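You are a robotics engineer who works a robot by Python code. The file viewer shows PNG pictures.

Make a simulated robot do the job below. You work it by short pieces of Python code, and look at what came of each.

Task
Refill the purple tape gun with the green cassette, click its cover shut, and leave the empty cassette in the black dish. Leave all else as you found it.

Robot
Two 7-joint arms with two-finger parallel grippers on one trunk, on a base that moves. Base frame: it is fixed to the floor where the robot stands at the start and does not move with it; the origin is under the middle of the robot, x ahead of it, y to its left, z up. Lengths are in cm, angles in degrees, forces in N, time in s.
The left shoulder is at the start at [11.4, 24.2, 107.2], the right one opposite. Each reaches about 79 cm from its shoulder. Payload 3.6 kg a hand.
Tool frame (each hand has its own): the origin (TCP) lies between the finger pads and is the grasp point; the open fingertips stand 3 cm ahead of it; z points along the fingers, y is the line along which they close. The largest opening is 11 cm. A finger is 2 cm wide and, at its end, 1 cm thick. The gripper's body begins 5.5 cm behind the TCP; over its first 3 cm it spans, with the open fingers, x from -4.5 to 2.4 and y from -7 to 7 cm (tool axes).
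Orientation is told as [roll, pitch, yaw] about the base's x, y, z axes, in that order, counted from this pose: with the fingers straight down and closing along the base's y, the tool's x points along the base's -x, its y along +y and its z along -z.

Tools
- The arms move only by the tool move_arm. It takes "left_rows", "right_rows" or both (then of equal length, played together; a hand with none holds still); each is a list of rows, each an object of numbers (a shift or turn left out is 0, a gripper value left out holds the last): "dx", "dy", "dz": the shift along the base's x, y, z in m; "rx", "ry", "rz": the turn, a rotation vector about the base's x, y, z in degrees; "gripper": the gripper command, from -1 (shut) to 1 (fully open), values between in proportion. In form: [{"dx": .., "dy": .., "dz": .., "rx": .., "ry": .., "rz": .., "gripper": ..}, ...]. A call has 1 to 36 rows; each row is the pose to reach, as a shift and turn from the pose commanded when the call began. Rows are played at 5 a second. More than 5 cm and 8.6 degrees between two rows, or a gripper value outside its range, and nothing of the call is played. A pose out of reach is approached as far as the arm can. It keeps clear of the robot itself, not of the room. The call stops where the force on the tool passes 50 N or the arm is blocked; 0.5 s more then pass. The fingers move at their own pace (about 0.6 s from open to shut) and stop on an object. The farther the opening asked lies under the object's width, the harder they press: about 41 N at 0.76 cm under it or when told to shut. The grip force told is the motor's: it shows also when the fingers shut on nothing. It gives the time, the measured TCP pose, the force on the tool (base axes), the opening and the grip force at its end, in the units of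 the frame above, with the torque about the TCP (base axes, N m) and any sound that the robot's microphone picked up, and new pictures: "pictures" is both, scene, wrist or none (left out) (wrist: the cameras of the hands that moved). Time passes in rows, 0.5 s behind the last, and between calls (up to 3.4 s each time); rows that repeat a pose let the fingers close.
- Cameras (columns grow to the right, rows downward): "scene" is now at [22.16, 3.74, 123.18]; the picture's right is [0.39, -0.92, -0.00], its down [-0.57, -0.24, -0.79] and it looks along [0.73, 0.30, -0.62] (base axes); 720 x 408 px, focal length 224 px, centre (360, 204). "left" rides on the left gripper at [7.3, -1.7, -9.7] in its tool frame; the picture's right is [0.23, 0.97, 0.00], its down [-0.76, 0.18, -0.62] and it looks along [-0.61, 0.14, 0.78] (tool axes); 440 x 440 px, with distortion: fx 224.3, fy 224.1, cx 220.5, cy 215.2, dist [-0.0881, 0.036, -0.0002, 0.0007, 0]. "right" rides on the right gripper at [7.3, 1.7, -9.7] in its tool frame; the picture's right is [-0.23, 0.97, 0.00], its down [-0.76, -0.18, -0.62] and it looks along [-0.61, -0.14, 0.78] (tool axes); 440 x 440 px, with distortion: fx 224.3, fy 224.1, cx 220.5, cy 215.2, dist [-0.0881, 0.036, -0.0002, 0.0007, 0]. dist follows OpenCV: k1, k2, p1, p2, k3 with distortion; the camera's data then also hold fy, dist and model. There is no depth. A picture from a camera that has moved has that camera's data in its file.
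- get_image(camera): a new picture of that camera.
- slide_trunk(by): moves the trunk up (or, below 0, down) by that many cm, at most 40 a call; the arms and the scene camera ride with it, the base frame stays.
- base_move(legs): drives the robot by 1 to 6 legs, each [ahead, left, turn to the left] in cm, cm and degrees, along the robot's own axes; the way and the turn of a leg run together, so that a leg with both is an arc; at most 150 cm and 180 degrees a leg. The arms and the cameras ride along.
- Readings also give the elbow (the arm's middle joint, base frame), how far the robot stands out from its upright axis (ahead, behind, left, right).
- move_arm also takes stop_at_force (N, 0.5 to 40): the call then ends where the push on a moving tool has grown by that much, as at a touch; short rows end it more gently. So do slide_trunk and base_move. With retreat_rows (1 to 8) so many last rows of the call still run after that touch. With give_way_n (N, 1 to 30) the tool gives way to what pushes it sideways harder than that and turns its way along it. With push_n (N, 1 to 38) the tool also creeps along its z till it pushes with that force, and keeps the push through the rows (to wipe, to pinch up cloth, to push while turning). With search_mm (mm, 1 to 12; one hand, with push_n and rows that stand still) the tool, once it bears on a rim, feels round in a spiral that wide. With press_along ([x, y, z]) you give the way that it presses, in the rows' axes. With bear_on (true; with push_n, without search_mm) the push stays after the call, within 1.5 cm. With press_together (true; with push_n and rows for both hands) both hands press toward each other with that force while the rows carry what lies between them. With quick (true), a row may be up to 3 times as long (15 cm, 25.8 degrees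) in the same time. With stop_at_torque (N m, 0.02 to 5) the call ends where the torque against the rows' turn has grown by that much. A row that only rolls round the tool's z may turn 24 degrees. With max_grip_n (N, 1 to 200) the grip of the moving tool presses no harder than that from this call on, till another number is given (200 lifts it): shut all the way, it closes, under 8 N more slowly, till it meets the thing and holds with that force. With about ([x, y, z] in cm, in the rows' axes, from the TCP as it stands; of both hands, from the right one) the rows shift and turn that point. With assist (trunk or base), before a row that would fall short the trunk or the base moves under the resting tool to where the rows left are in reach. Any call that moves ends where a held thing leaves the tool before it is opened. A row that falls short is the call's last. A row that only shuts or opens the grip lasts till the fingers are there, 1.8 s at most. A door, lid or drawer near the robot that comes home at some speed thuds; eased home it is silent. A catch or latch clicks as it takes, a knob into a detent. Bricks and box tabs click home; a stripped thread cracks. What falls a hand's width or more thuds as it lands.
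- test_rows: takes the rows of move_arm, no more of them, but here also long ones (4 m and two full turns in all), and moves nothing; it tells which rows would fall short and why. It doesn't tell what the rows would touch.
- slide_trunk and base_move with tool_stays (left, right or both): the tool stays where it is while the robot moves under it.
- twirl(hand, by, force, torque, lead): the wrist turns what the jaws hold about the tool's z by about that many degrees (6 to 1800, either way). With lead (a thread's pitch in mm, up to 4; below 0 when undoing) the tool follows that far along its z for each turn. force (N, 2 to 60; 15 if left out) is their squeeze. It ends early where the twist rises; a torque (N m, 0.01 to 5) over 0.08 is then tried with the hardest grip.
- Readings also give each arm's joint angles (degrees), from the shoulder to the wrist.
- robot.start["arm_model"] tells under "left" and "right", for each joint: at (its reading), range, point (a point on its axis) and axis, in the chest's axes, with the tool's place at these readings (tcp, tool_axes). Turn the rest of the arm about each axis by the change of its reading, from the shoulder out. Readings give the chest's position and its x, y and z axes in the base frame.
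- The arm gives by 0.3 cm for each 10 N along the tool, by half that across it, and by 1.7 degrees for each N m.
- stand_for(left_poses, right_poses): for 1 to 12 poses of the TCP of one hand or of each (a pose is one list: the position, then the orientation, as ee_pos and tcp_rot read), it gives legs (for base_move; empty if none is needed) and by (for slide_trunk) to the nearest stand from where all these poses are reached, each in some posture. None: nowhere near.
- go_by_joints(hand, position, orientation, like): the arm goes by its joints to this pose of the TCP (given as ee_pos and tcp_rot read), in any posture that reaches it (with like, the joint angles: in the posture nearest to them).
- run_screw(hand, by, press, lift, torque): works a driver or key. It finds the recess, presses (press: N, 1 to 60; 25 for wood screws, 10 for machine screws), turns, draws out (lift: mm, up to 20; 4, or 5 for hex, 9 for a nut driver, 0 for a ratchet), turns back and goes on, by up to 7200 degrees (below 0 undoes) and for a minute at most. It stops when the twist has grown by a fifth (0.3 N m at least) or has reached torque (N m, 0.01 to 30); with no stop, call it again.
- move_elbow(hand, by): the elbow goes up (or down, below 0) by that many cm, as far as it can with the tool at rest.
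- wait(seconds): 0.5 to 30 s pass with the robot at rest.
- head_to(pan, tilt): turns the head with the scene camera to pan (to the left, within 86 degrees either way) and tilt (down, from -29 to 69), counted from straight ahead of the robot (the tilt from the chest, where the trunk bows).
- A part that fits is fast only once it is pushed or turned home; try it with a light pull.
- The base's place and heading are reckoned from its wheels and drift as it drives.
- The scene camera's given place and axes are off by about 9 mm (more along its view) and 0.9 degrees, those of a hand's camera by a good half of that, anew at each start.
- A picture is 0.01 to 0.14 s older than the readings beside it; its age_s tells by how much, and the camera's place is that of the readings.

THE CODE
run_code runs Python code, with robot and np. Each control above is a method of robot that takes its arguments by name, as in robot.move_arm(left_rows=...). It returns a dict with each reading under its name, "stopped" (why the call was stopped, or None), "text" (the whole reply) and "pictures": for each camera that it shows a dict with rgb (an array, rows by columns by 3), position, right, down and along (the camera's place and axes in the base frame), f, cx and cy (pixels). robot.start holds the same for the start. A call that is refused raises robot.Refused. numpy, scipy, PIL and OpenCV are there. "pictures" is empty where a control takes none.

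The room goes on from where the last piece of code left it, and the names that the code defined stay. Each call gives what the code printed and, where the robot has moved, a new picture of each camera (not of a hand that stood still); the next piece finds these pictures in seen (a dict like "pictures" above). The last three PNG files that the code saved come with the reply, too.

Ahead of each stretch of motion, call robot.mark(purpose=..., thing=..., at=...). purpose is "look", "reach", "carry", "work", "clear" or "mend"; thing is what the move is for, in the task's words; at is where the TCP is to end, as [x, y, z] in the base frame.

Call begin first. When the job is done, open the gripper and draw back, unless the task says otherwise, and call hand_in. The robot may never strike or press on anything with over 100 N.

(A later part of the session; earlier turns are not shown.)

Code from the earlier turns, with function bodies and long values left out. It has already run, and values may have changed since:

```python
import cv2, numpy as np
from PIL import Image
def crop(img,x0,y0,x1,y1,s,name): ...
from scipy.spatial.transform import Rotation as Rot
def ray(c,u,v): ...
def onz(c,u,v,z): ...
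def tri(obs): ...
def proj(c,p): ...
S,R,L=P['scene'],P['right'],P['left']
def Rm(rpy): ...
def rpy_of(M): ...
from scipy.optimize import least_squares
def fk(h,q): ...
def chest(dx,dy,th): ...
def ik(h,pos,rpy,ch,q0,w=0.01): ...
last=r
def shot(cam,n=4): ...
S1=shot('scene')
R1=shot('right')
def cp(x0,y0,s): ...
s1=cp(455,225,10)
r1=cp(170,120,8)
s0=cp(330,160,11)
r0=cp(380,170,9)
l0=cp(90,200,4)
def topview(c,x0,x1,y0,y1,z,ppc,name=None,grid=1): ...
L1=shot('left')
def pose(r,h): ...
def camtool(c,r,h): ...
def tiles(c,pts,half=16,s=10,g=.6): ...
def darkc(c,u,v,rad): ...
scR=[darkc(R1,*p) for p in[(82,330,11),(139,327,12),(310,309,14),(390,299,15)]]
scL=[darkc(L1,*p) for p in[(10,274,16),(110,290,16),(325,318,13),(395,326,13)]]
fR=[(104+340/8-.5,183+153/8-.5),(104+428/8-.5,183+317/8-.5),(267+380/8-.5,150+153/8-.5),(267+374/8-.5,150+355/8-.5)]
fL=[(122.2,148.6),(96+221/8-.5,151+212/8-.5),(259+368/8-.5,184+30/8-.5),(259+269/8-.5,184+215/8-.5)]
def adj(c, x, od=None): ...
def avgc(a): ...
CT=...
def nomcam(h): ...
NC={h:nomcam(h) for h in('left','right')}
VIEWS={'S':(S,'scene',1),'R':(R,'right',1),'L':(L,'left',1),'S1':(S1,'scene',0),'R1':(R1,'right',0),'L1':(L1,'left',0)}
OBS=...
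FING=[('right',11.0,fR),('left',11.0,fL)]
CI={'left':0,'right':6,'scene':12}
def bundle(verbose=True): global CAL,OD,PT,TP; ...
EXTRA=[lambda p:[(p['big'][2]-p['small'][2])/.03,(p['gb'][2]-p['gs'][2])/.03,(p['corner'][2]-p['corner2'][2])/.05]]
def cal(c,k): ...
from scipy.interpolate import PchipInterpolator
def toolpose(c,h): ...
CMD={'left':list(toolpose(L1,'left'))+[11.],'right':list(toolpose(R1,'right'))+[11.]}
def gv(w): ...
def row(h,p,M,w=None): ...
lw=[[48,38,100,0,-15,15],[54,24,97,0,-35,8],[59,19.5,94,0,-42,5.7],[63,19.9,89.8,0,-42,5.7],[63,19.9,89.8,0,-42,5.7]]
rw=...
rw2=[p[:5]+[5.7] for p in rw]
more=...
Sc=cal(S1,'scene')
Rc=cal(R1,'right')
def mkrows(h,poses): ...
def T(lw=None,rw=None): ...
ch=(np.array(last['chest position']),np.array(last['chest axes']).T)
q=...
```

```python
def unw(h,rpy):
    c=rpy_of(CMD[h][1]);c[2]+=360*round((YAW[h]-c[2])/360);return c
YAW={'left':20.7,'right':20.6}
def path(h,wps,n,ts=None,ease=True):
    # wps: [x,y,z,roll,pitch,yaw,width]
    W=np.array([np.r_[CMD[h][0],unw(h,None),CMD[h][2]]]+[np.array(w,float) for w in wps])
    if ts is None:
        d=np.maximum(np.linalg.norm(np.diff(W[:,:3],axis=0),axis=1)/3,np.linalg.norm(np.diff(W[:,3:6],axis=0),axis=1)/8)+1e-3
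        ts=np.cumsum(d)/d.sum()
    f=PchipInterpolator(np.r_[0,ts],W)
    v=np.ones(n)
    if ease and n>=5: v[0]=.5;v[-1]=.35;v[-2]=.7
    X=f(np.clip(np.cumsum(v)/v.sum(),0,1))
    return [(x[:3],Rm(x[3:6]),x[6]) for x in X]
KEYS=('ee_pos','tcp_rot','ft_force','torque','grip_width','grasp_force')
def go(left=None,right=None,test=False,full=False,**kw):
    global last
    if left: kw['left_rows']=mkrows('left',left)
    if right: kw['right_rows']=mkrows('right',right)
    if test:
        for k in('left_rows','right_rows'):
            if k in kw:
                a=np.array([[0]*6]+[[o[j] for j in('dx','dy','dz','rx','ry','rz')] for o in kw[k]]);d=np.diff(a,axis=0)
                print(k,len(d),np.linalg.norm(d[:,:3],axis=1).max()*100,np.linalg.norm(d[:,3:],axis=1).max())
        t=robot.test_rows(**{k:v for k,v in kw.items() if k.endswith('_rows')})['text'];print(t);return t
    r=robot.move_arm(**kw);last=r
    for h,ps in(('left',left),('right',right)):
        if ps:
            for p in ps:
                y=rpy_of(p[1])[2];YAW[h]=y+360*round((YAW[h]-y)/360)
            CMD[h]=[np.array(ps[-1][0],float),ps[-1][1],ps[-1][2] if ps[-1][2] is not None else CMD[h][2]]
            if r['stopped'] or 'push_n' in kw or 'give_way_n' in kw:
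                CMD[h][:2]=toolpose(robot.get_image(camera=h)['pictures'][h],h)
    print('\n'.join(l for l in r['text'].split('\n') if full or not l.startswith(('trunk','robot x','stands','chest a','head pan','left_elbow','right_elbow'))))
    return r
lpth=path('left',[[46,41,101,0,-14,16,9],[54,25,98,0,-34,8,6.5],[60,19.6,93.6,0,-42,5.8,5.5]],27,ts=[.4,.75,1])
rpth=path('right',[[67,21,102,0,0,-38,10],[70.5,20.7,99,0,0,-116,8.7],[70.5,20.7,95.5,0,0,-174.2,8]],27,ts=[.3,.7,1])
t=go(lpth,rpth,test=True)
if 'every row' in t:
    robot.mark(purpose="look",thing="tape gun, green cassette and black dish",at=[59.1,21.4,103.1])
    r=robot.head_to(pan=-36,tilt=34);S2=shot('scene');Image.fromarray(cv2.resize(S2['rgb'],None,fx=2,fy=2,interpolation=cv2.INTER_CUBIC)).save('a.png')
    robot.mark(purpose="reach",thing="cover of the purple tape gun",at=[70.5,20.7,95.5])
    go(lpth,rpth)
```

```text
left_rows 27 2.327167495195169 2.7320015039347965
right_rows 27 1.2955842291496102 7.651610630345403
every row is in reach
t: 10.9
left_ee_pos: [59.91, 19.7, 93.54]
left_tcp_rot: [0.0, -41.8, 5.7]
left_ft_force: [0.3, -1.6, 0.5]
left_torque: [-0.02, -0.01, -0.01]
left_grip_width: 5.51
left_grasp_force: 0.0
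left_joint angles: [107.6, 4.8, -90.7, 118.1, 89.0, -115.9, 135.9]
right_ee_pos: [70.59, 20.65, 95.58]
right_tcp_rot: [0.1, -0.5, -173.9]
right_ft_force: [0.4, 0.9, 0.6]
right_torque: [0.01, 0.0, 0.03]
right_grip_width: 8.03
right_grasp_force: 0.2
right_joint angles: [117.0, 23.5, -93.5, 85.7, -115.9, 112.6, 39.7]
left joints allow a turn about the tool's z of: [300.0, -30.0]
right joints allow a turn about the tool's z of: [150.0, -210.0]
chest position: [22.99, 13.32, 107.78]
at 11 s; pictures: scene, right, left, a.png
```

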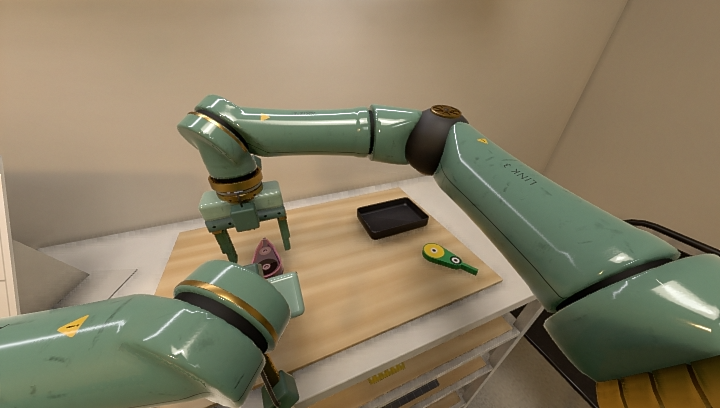

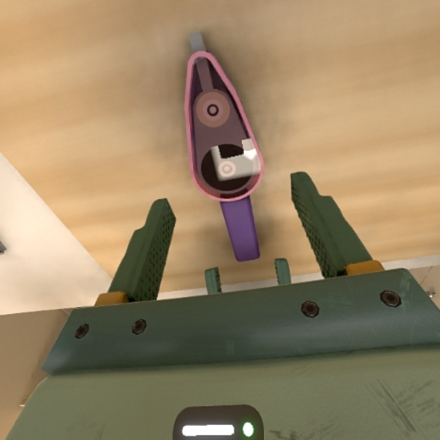

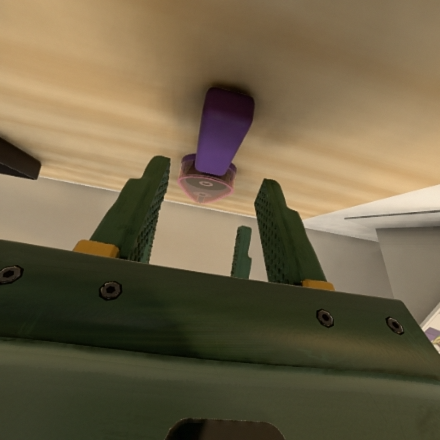

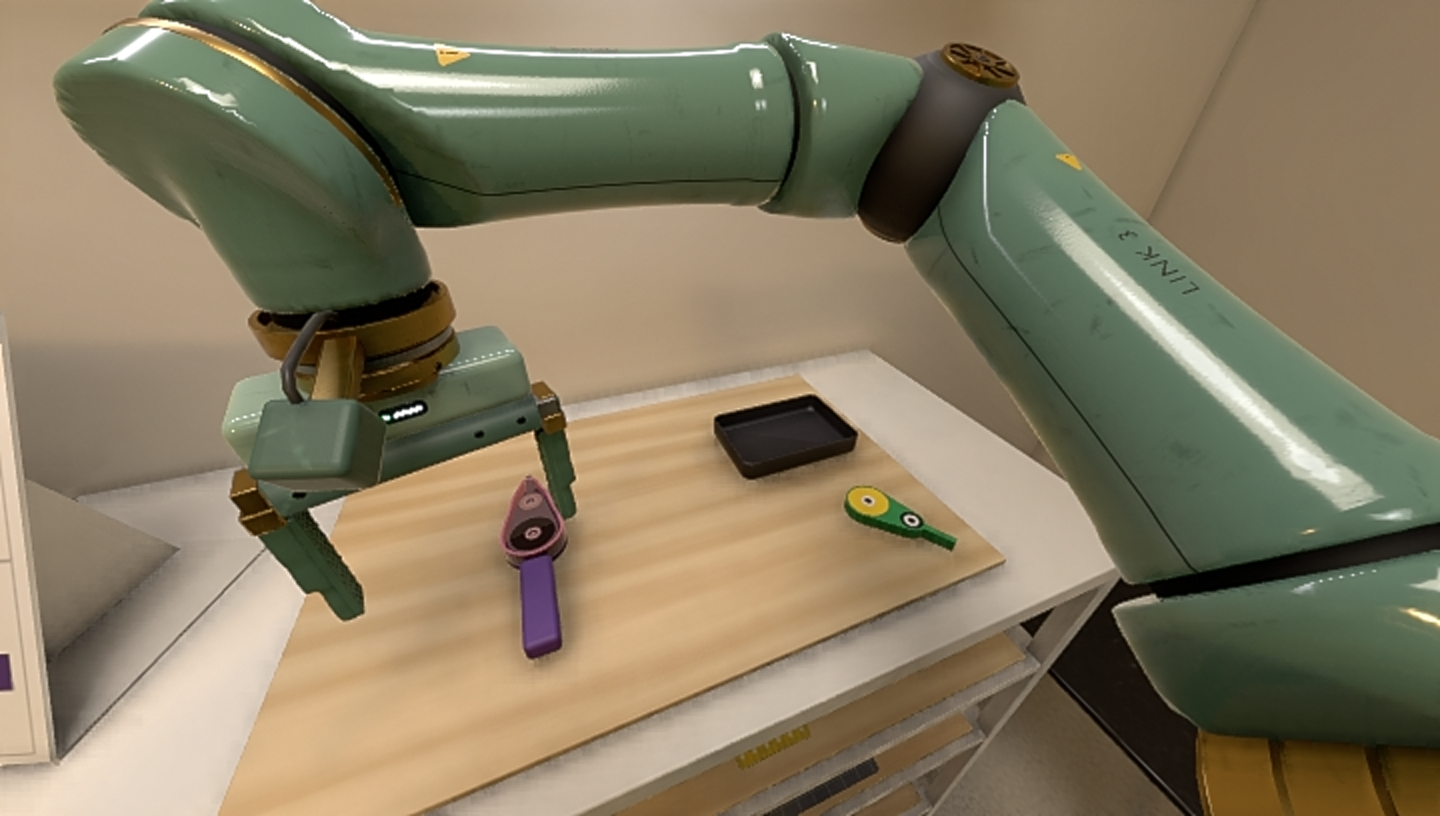

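```python
R2=shot('right');L2=shot('left');S3=shot('scene')
for h,c in(('left',L2),('right',R2)):
    p,M=toolpose(c,h);print(h,p,rpy_of(M))
crop(R2['rgb'],160,20,290,270,5,'a.png')
crop(L2['rgb'],165,75,275,215,8,'b.png')
crop(S2['rgb'],235,230,305,335,10,'c.png')
for n in('big','small','hend'): print(n,proj(cal(R2,'right'),PT[n]),proj(cal(L2,'left'),PT[n]),proj(cal(S2,'scene'),PT[n]))
```

```text
left [59.957 19.693 93.564] [  0.12  -41.832   5.519]
right [70.611 20.735 95.632] [   0.105   -0.353 -173.753]
big [[228.163 172.665]] [[206.53  183.689]] [[266.467 266.862]]
small [[214.84  114.199]] [[202.662 194.716]] [[265.479 250.914]]
hend [[248.333 258.295]] [[228.129 115.053]] [[270.761 320.364]]
at 11 s; pictures: a.png, b.png, c.png
```

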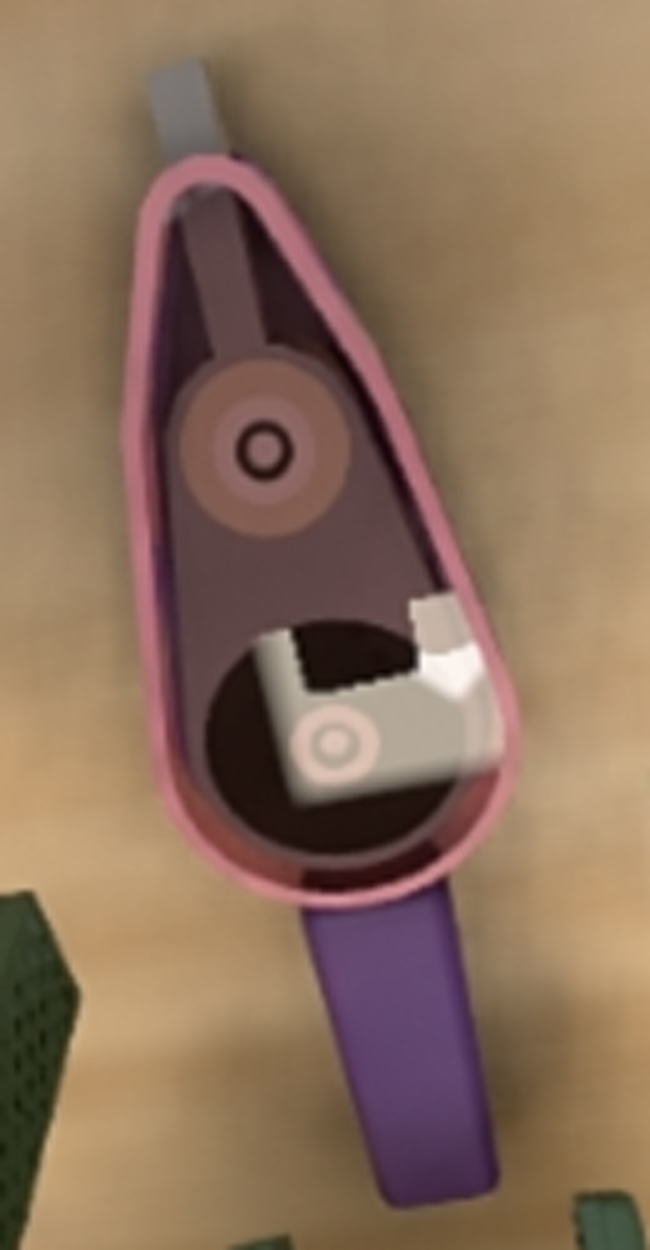

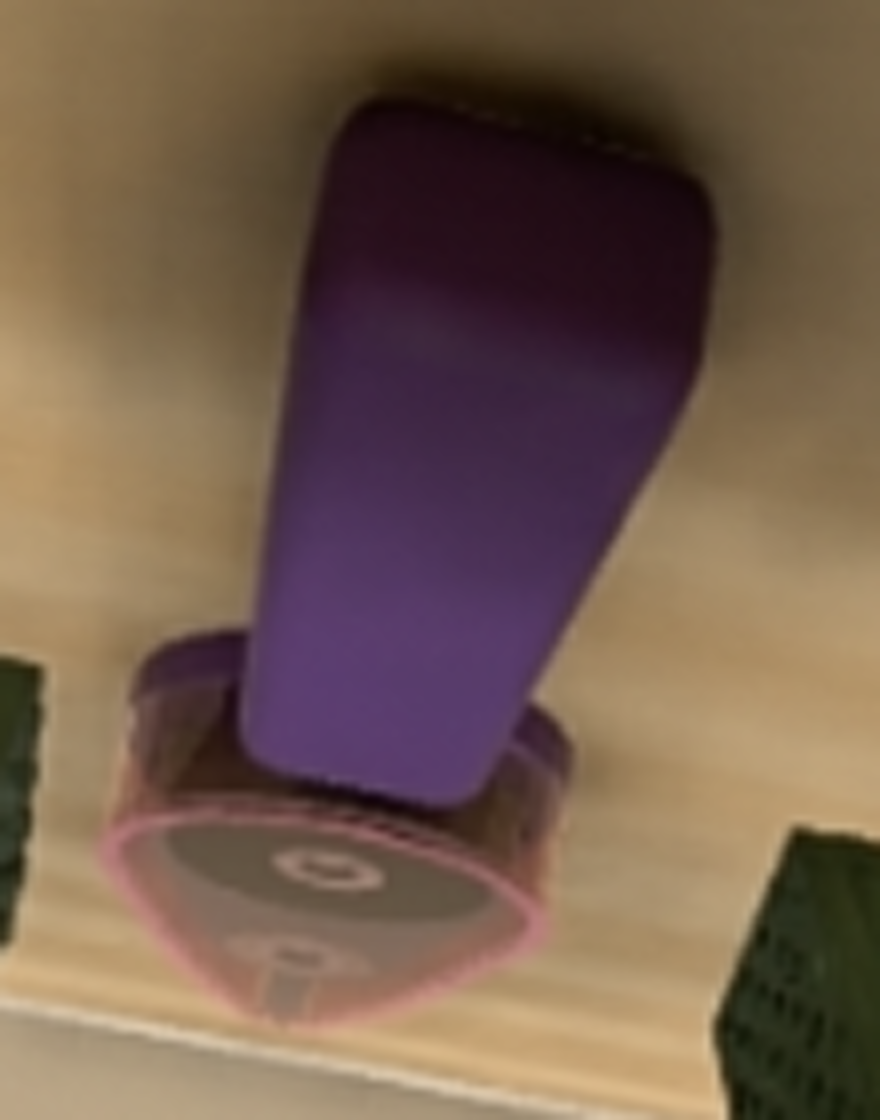

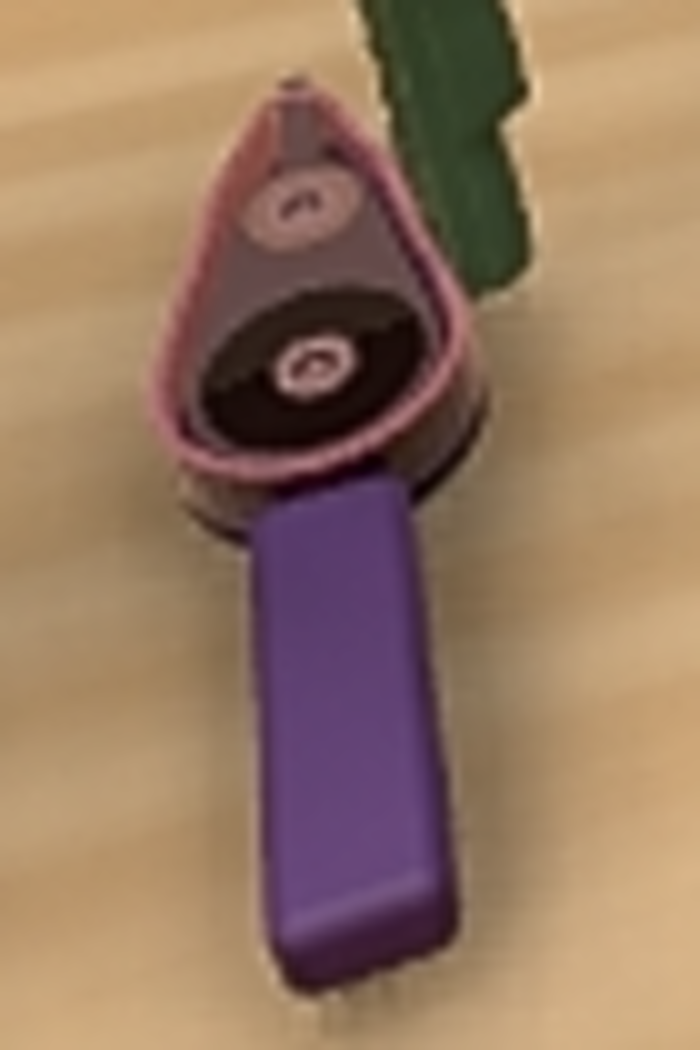

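```python
r2=cp(160,20,5);l2=cp(165,75,8);s2=cp(235,230,10)
VIEWS.update(R2=(R2,'right',0),L2=(L2,'left',0),S2=(S2,'scene',0))
OBS['big']+=[('R2',r2(335,745)),('L2',l2(327,869)),('S2',s2(316,366))]
OBS['small']+=[('R2',r2(265,450)),('L2',l2(294,956)),('S2',s2(301,209))]
OBS['hend']+=[('S2',s2(360,905))]
bundle()
Rc=cal(R2,'right');Lc=cal(L2,'left')
B=PT['big'];Sm=PT['small'];hd=np.degrees(np.arctan2(*(Sm-B)[1::-1]));print(hd,np.linalg.norm(Sm-B))
def circ(c,r,z,n=60): 
    a=np.linspace(0,2*np.pi,n);return np.stack([c[0]+r*np.cos(a),c[1]+r*np.sin(a),np.full(n,z)],1)
def overlay(c,box,s,items,name=None,g=.8):
    x0,y0,x1,y1=box
    im=cv2.resize(c['rgb'][y0:y1,x0:x1],None,fx=s,fy=s,interpolation=cv2.INTER_CUBIC);im=(255*(im/255.)**g).astype(np.uint8)
    for pts,col in items:
        for u,v in proj(c,pts): cv2.circle(im,(int((u+.5-x0)*s),int((v+.5-y0)*s)),1,col,-1)
    if name: Image.fromarray(im).save(name)
    return im
print('rim rear',tri([(Rc,*r2(368,897)),(Lc,*l2(345,822)),(cal(R1,'right'),*r1(318,687))]))
print('rim front',tri([(Rc,*r2(198,172)),(cal(R1,'right'),*r1(318,1118))]))
it=[(circ(B,2.85,89.3),(0,255,0)),(circ(B,2.85,87.3),(0,255,255)),(circ(B,2.85,86.7),(255,255,0))]
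overlay(Rc,(160,20,290,270),5,it,'a.png');overlay(Lc,(165,135,255,215),11,it,'b.png')
Image.fromarray(np.hstack([topview(Rc,56,83,15,27,88.7,40),topview(Lc,56,83,15,27,88.7,40),topview(cal(R1,'right'),56,83,15,27,88.7,40)])).save('c.png')
```

```text
right 11.0 [ 0.1 -0.1 -0.  -0.2 -0.2  0.1 -0.1 -0.1]
left 11.0 [-0.1 -0.2 -0.1  0.1  0.   0.1 -0.1  0.1]
right screws [-0.1  0.2 -0.2  0.2  0.1 -0.1 -0.1 -0.1]
left screws [-0.3  0.5  0.4 -0.1  0.2 -0.3 -0.3 -0.4]
big [70.68 20.72 88.76] [('S', [-0.1, -0.1]), ('R', [-0.5, 0.8]), ('S1', [-0.2, -0.0]), ('R1', [0.4, 0.0]), ('R2', [0.7, 0.1]), ('L2', [0.9, 0.0]), ('S2', [-0.0, 0.1])]
small [75.25 21.2  88.77] [('S', [-0.2, -0.1]), ('S1', [0.1, 0.1]), ('R1', [0.5, 0.2]), ('R2', [0.7, -0.1]), ('L2', [1.3, 0.1]), ('S2', [0.4, -0.0])]
hend [59.4  19.51 88.43] [('S', [0.1, -0.1]), ('R', [-0.1, -1.1]), ('L', [-0.6, 0.3]), ('S1', [-0.3, 0.0]), ('R1', [-0.1, 0.5]), ('S2', [-0.1, 0.1])]
corner [50.3  38.15 86.57] [('L', [1.1, 0.6]), ('R1', [-0.3, 0.0]), ('L1', [-0.0, -0.7]), ('S1', [0.3, -0.1])]
corner2 [90.11 42.55 86.57] [('S', [-0.3, -0.0]), ('S1', [0.2, -0.0])]
gb [ 66.38 -13.9   87.74] [('S', [0.1, -0.0]), ('R', [0.1, -0.0])]
gs [ 62.6  -16.67  87.74] [('S', [0.0, 0.1]), ('R', [0.1, 0.1])]
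{'left': array([ 0.429, -0.065,  0.993, -0.175, -0.276, -0.272]), 'right': array([-0.453, -0.989, -0.246, -0.449, -0.269, -0.223]), 'scene': array([0.473, 0.128, 1.274, 0.703, 0.433, 0.213])} [ 0.089  0.247 -0.002] [ 0.932  2.983  2.28  -6.268  2.493  4.533 -0.004]
6.004130815442394 4.590781581907414
rim rear (array([67.985, 20.425, 89.107]), [0.08961686826478185, 0.09572556630517562, 0.04088204703492587])
rim front (array([78.525, 21.515, 89.184]), [0.05253247551287769, 0.05253247551287058])
at 11 s; pictures: a.png, b.png, c.png
```

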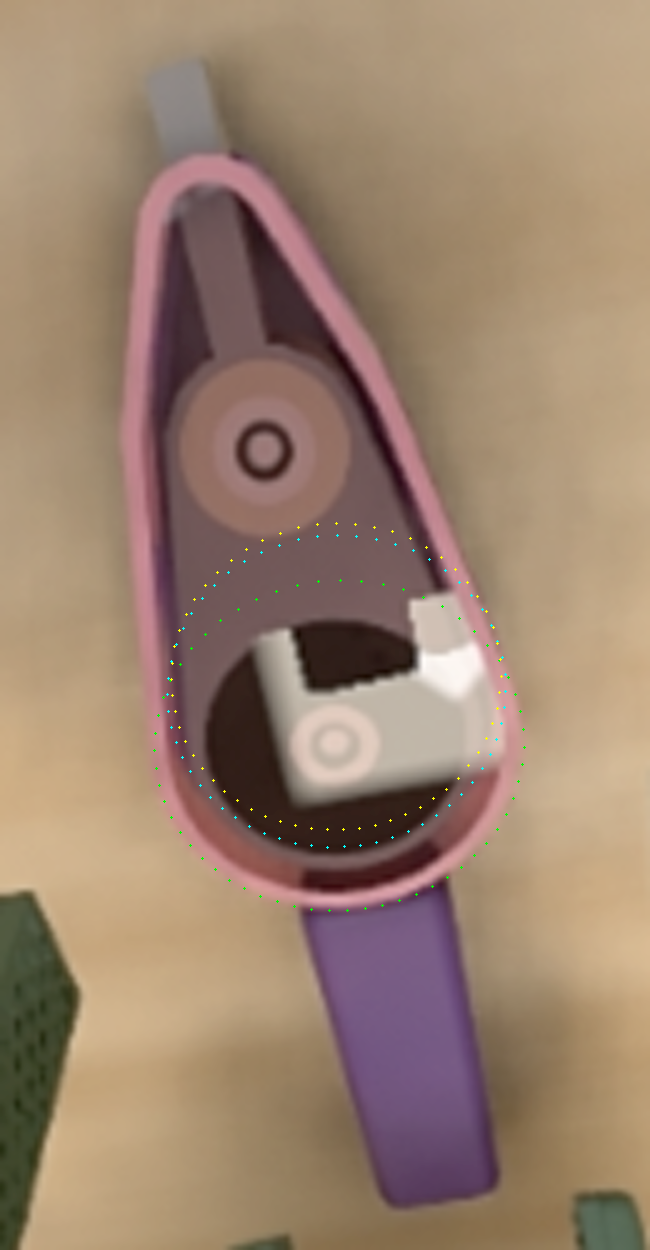

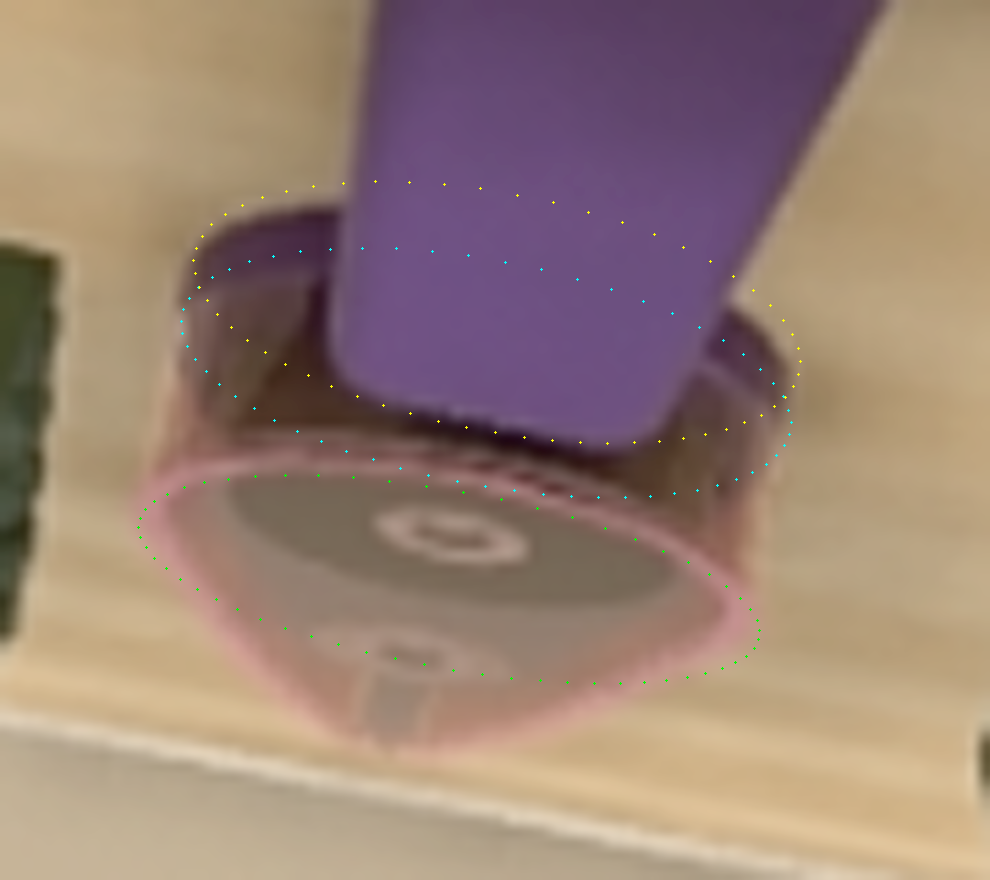

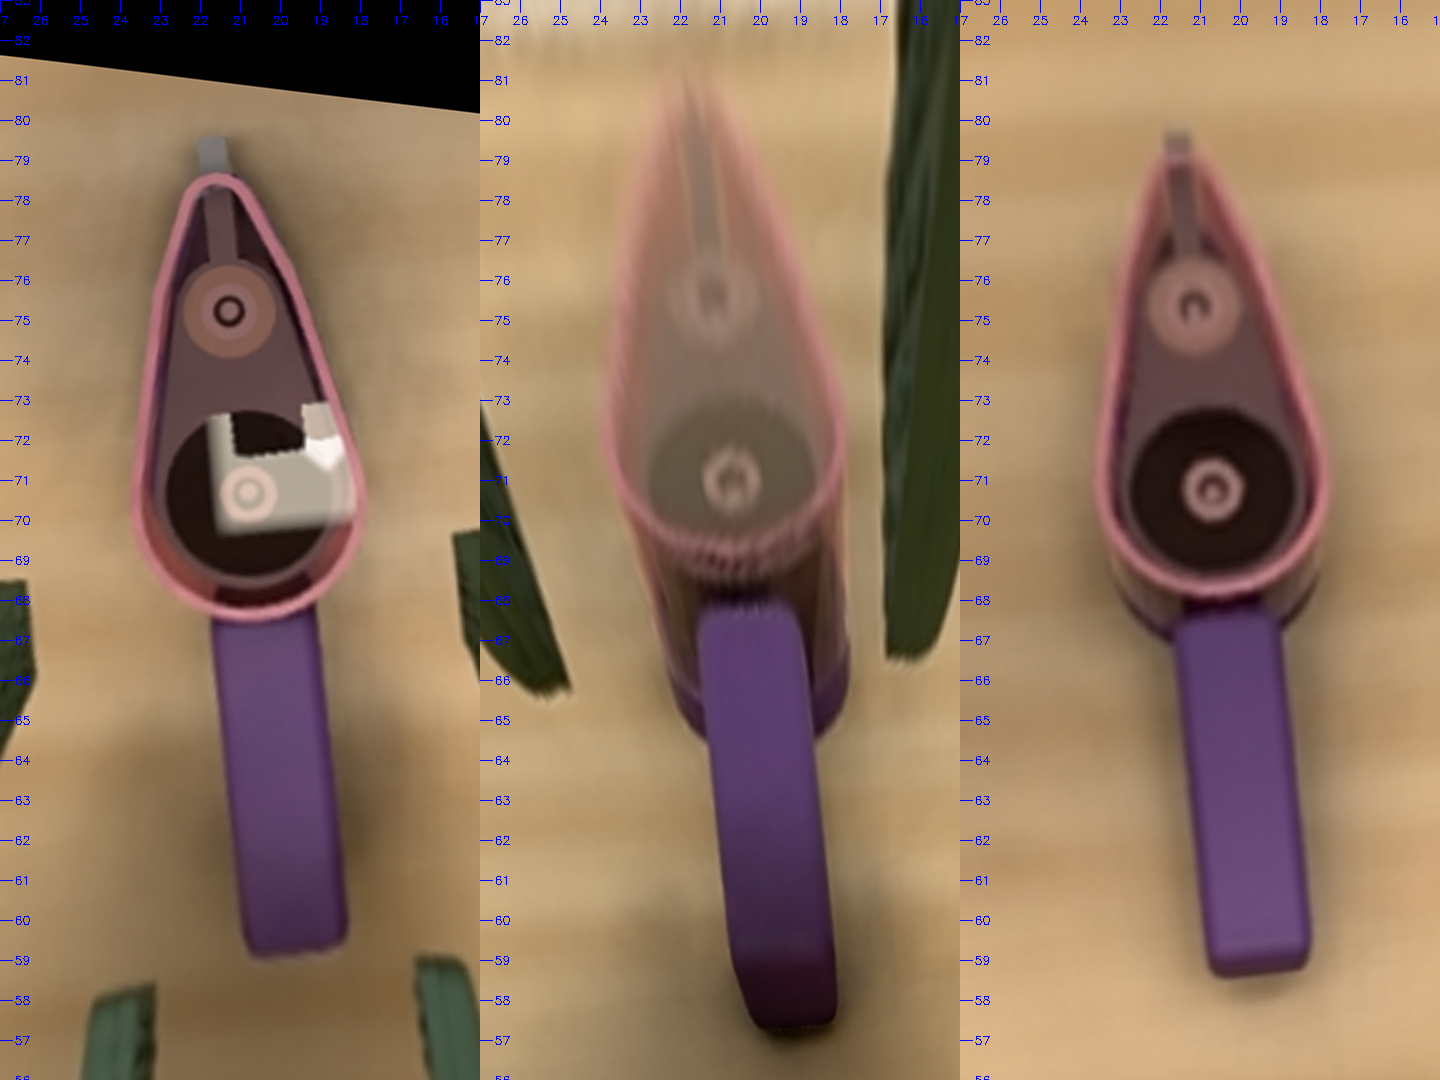

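```python
def hold(h,n,w=None): return [(CMD[h][0],CMD[h][1],w if w is not None else CMD[h][2])]*n
robot.mark(purpose="reach",thing="handle and cover of the purple tape gun",at=[70.75,20.78,90.85])
lpth=path('left',[[63.2,19.8,90.1,0,-42,6.1,4.6]],6)
rpth=path('right',[[70.7,20.76,90.8,0,0,-174.2,7.2]],6)
lpth+=[(lpth[-1][0],lpth[-1][1],3.2),(lpth[-1][0],lpth[-1][1],0)];rpth+=[rpth[-1]]*2
go(lpth,rpth)
R3=shot('right');L3=shot('left')
for h,c in(('left',L3),('right',R3)):
    p,M=toolpose(c,h);print(h,p,rpy_of(M))
crop(R3['rgb'],130,10,350,290,4,'a.png')
crop(L3['rgb'],135,130,295,260,7,'b.png')
topview(cal(R3,'right'),62,82,14,28,88.76,50,'c.png');
```

```text
t: 13.0
left_ee_pos: [63.29, 19.9, 90.23]
left_tcp_rot: [0.4, -42.0, 5.9]
left_ft_force: [-0.9, -0.1, -0.3]
left_mean force: [-0.04, -0.14, -0.35]
left_torque: [-0.04, -0.03, -0.03]
left_grip_width: 2.69
left_grasp_force: 41.1
left_joint angles: [101.9, 4.2, -92.5, 111.0, 79.8, -110.9, 128.7]
right_ee_pos: [70.79, 20.67, 90.75]
right_tcp_rot: [0.1, -0.5, -174.4]
right_ft_force: [-0.2, -0.2, 0.3]
right_mean force: [0.46, 0.25, 0.1]
right_torque: [0.04, 0.0, -0.01]
right_grip_width: 7.36
right_grasp_force: 0.0
right_joint angles: [110.8, 23.8, -93.0, 86.6, -119.6, 109.0, 42.6]
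left joints allow a turn about the tool's z of: [300.0, -90.0]
right joints allow a turn about the tool's z of: [150.0, -220.0]
chest position: [23.0, 13.32, 107.74]
left [63.156 19.928 90.214] [  0.446 -41.992   6.015]
right [70.916 20.622 90.933] [   0.11    -0.442 -174.365]
at 13 s; pictures: scene, right, left, a.png, b.png, c.png
```

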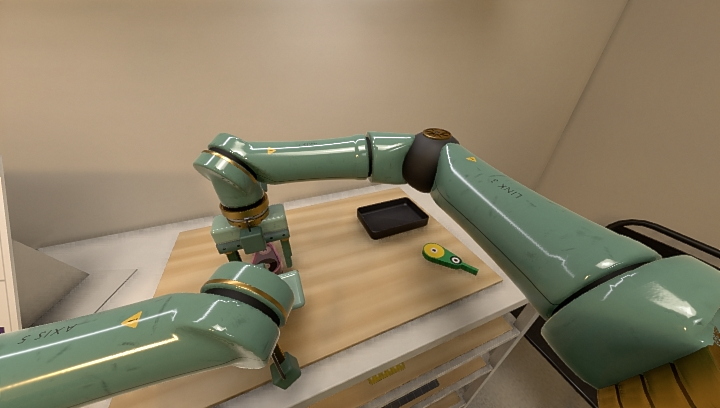

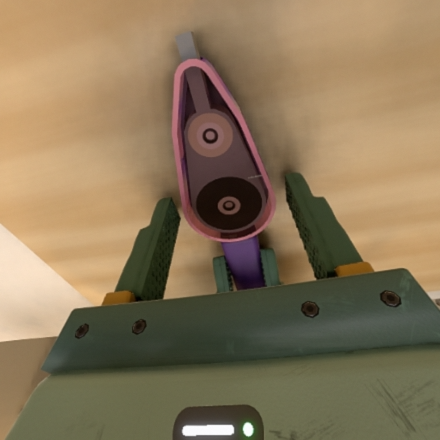

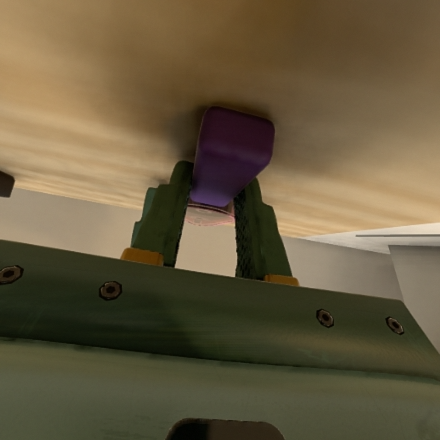

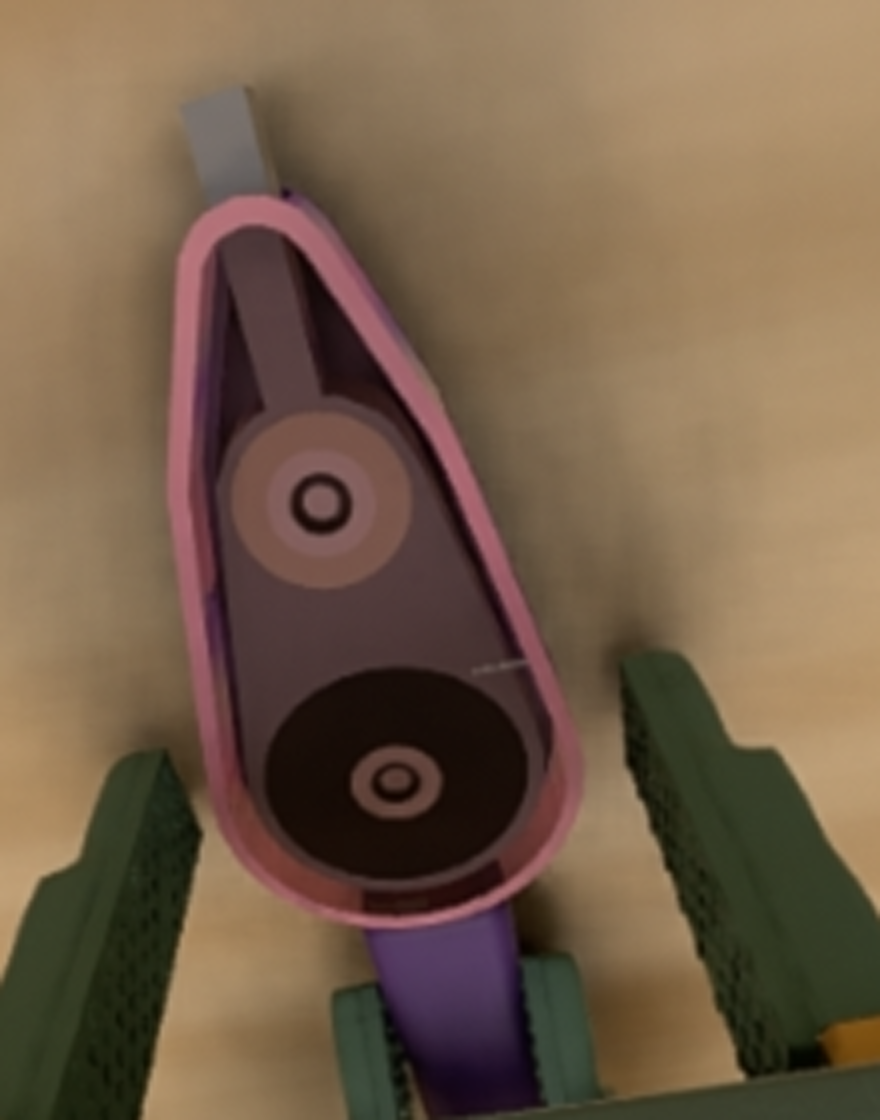

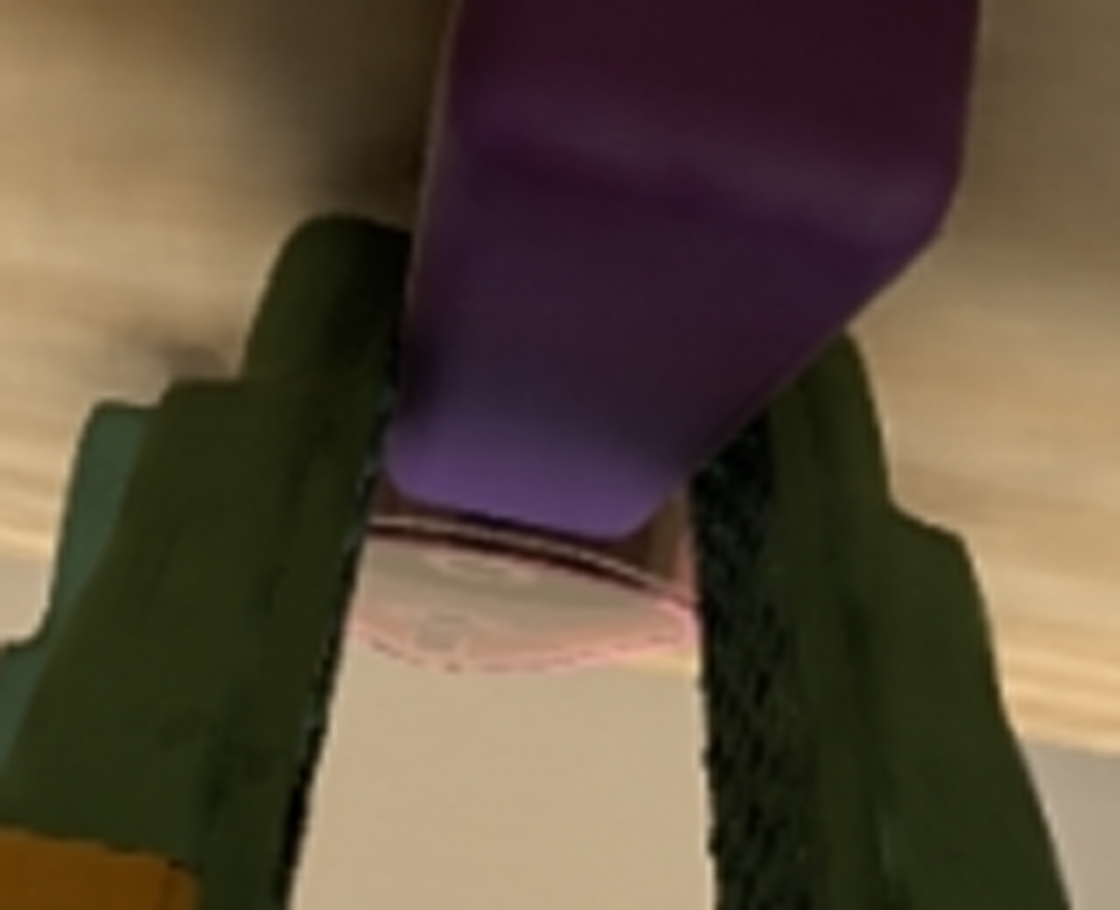

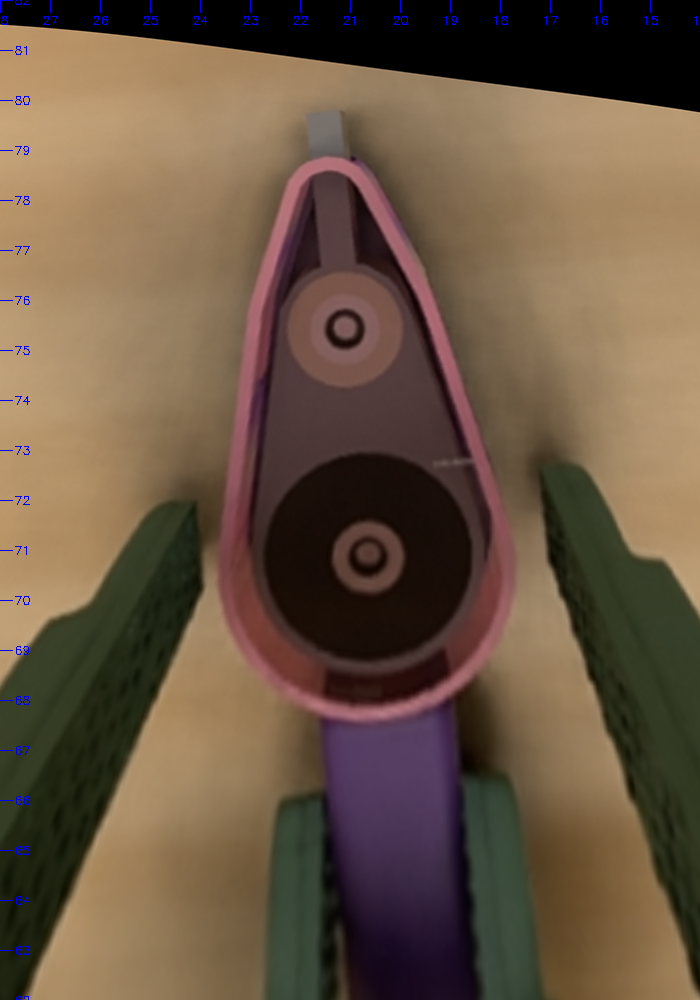

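```python
COVER_POSE=[70.7,20.76,90.8,0,0,-174.2]
robot.mark(purpose="work",thing="cover",at=[70.7,20.76,94.3])
go(right=hold('right',1,6.0)+hold('right',1,0))
R4=shot('right')
p0=CMD['right'][0];M0=CMD['right'][1]
r=go(right=[(p0+[0,0,d],M0,0) for d in(.2,.5,.9,1.3,1.8,2.3,2.8,3.3)],stop_at_force=30)
R5=shot('right');L5=shot('left')
Image.fromarray(np.hstack([overlay(c,(130,10,350,290),3,[]) for c in(R4,R5)])).save('a.png')
crop(L5['rgb'],135,90,295,280,5,'b.png')
```

```text
t: 14.3
left_ee_pos: [63.29, 19.89, 90.23]
left_tcp_rot: [0.3, -42.0, 6.0]
left_ft_force: [-0.7, -0.8, -0.1]
left_mean force: [-0.3, -0.08, 0.12]
left_torque: [-0.04, 0.02, 0.0]
left_grip_width: 2.69
left_grasp_force: 41.3
left_joint angles: [101.8, 4.2, -92.5, 111.1, 79.8, -110.8, 128.6]
right_ee_pos: [70.63, 20.82, 90.86]
right_tcp_rot: [0.4, -0.1, -174.5]
right_ft_force: [0.7, -1.1, 2.8]
right_mean force: [0.27, -0.11, 0.94]
right_torque: [-0.05, 0.0, 0.01]
right_grip_width: 5.71
right_grasp_force: 40.4
right_joint angles: [110.9, 23.7, -93.2, 87.0, -119.9, 109.1, 43.0]
right joints allow a turn about the tool's z of: [150.0, -220.0]
chest position: [23.0, 13.32, 107.74]
t: 16.4
left_ee_pos: [63.28, 19.87, 90.23]
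left_tcp_rot: [0.3, -42.0, 6.0]
left_ft_force: [0.0, 0.8, 1.4]
left_torque: [-0.05, 0.03, 0.03]
left_grip_width: 2.69
left_grasp_force: 41.3
left_joint angles: [101.8, 4.1, -92.5, 111.0, 79.8, -110.9, 128.7]
right_ee_pos: [70.7, 20.78, 94.11]
right_tcp_rot: [0.2, -0.1, -174.4]
right_ft_force: [0.7, 0.8, -0.1]
right_torque: [-0.03, 0.01, 0.0]
right_grip_width: 5.71
right_grasp_force: 41.3
right_joint angles: [114.7, 23.5, -92.7, 86.2, -118.1, 112.3, 40.9]
right joints allow a turn about the tool's z of: [150.0, -210.0]
chest position: [23.0, 13.33, 107.74]
heard: pop
at 16 s; pictures: scene, right, a.png, b.png
```

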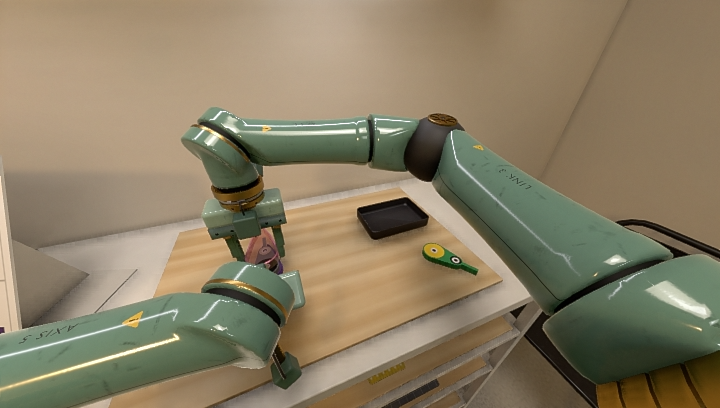

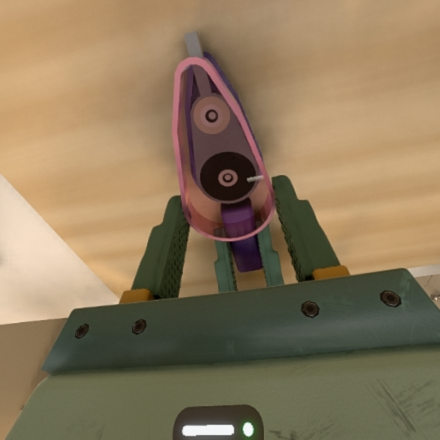

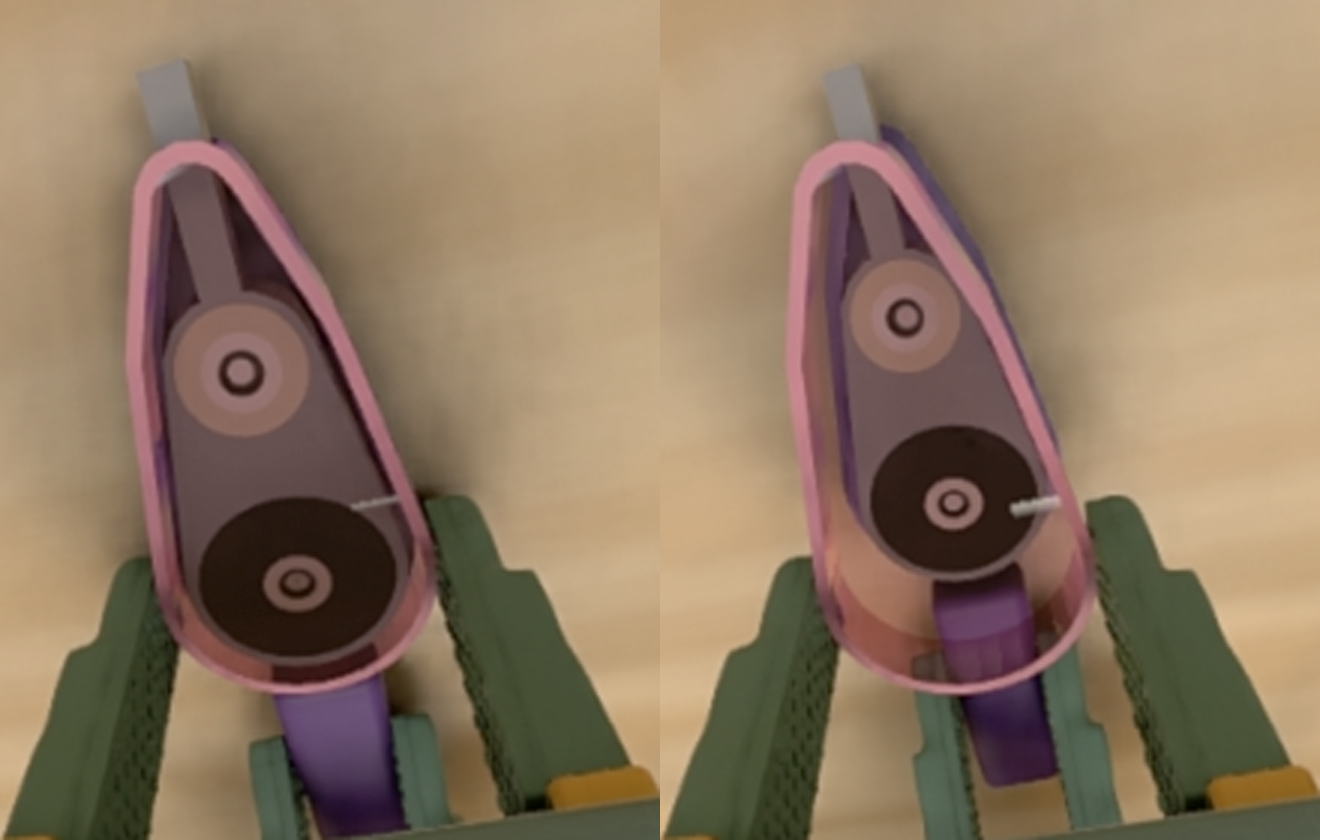

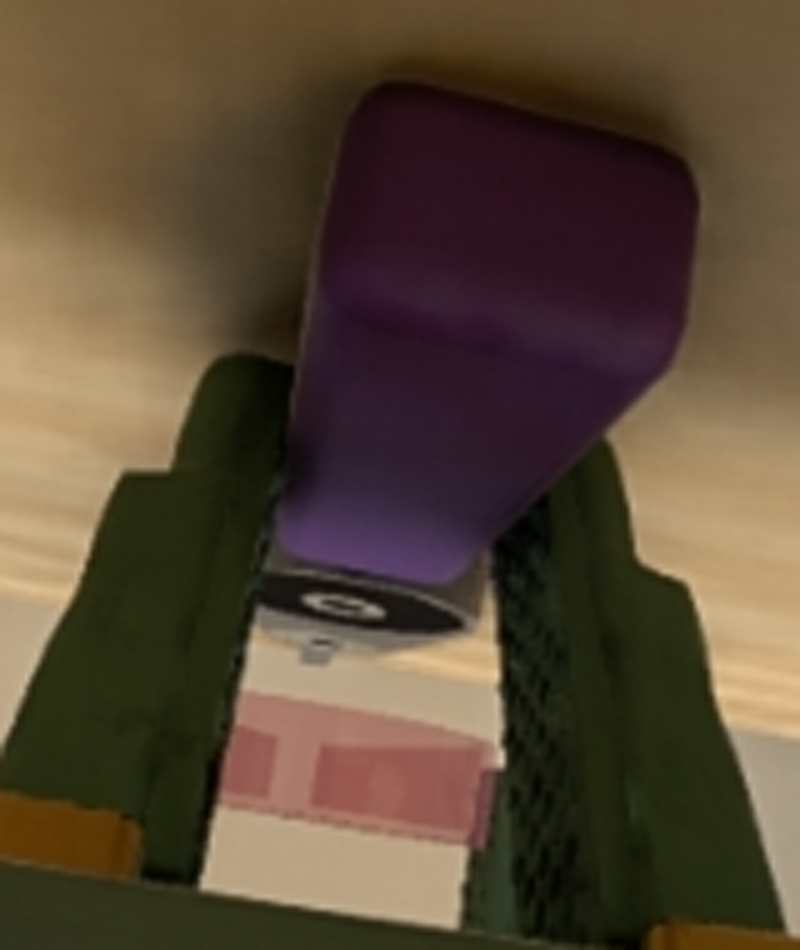

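```python
robot.mark(purpose="carry",thing="cover",at=[71.5,9.5,90.15])
go(right=path('right',[[71.2,15,94.4,0,0,-174.2,0],[71.5,10.2,93.2,0,0,-174.2,0],[71.5,9.5,91.0,0,0,-174.2,0]],8))
p0=CMD['right'][0];M0=CMD['right'][1]
r=go(right=[(p0+[0,0,-d],M0,0) for d in(.25,.45,.6,.75,.85,.85)],stop_at_force=6)
R6=shot('right')
Image.fromarray(np.hstack([overlay(c,(130,10,350,290),3,[]) for c in(R4,R6)])).save('a.png')
crop(shot('scene')['rgb'],270,200,370,300,9,'b.png')
```

```text
t: 18.4
left_ee_pos: [63.26, 19.86, 90.23]
left_tcp_rot: [0.3, -42.0, 6.0]
left_ft_force: [-0.3, -0.6, 1.4]
left_torque: [-0.04, 0.07, 0.0]
left_grip_width: 2.69
left_grasp_force: 41.0
left_joint angles: [101.8, 4.1, -92.5, 111.1, 79.8, -110.9, 128.7]
right_ee_pos: [71.45, 9.32, 90.98]
right_tcp_rot: [0.2, -0.1, -174.4]
right_ft_force: [0.0, 0.5, -0.7]
right_torque: [0.01, -0.02, -0.03]
right_grip_width: 5.71
right_grasp_force: 40.7
right_joint angles: [112.7, 43.7, -94.8, 102.2, -119.7, 108.9, 38.3]
right joints allow a turn about the tool's z of: [160.0, -210.0]
chest position: [23.0, 13.32, 107.74]
t: 19.9
left_ee_pos: [63.26, 19.86, 90.23]
left_tcp_rot: [0.3, -42.0, 6.0]
left_ft_force: [-0.5, 0.1, 0.9]
left_torque: [-0.06, 0.03, -0.01]
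left_grip_width: 2.69
left_grasp_force: 40.8
left_joint angles: [101.8, 4.1, -92.5, 111.0, 79.8, -110.9, 128.7]
right_ee_pos: [71.39, 9.5, 90.25]
right_tcp_rot: [0.2, 0.0, -174.4]
right_ft_force: [0.4, 0.3, 2.1]
right_torque: [-0.02, 0.01, 0.02]
right_grip_width: 5.71
right_grasp_force: 41.4
right_joint angles: [111.8, 43.5, -94.8, 102.1, -120.1, 108.0, 38.8]
right joints allow a turn about the tool's z of: [160.0, -210.0]
chest position: [22.99, 13.33, 107.74]
at 20 s; pictures: scene, right, a.png, b.png
```

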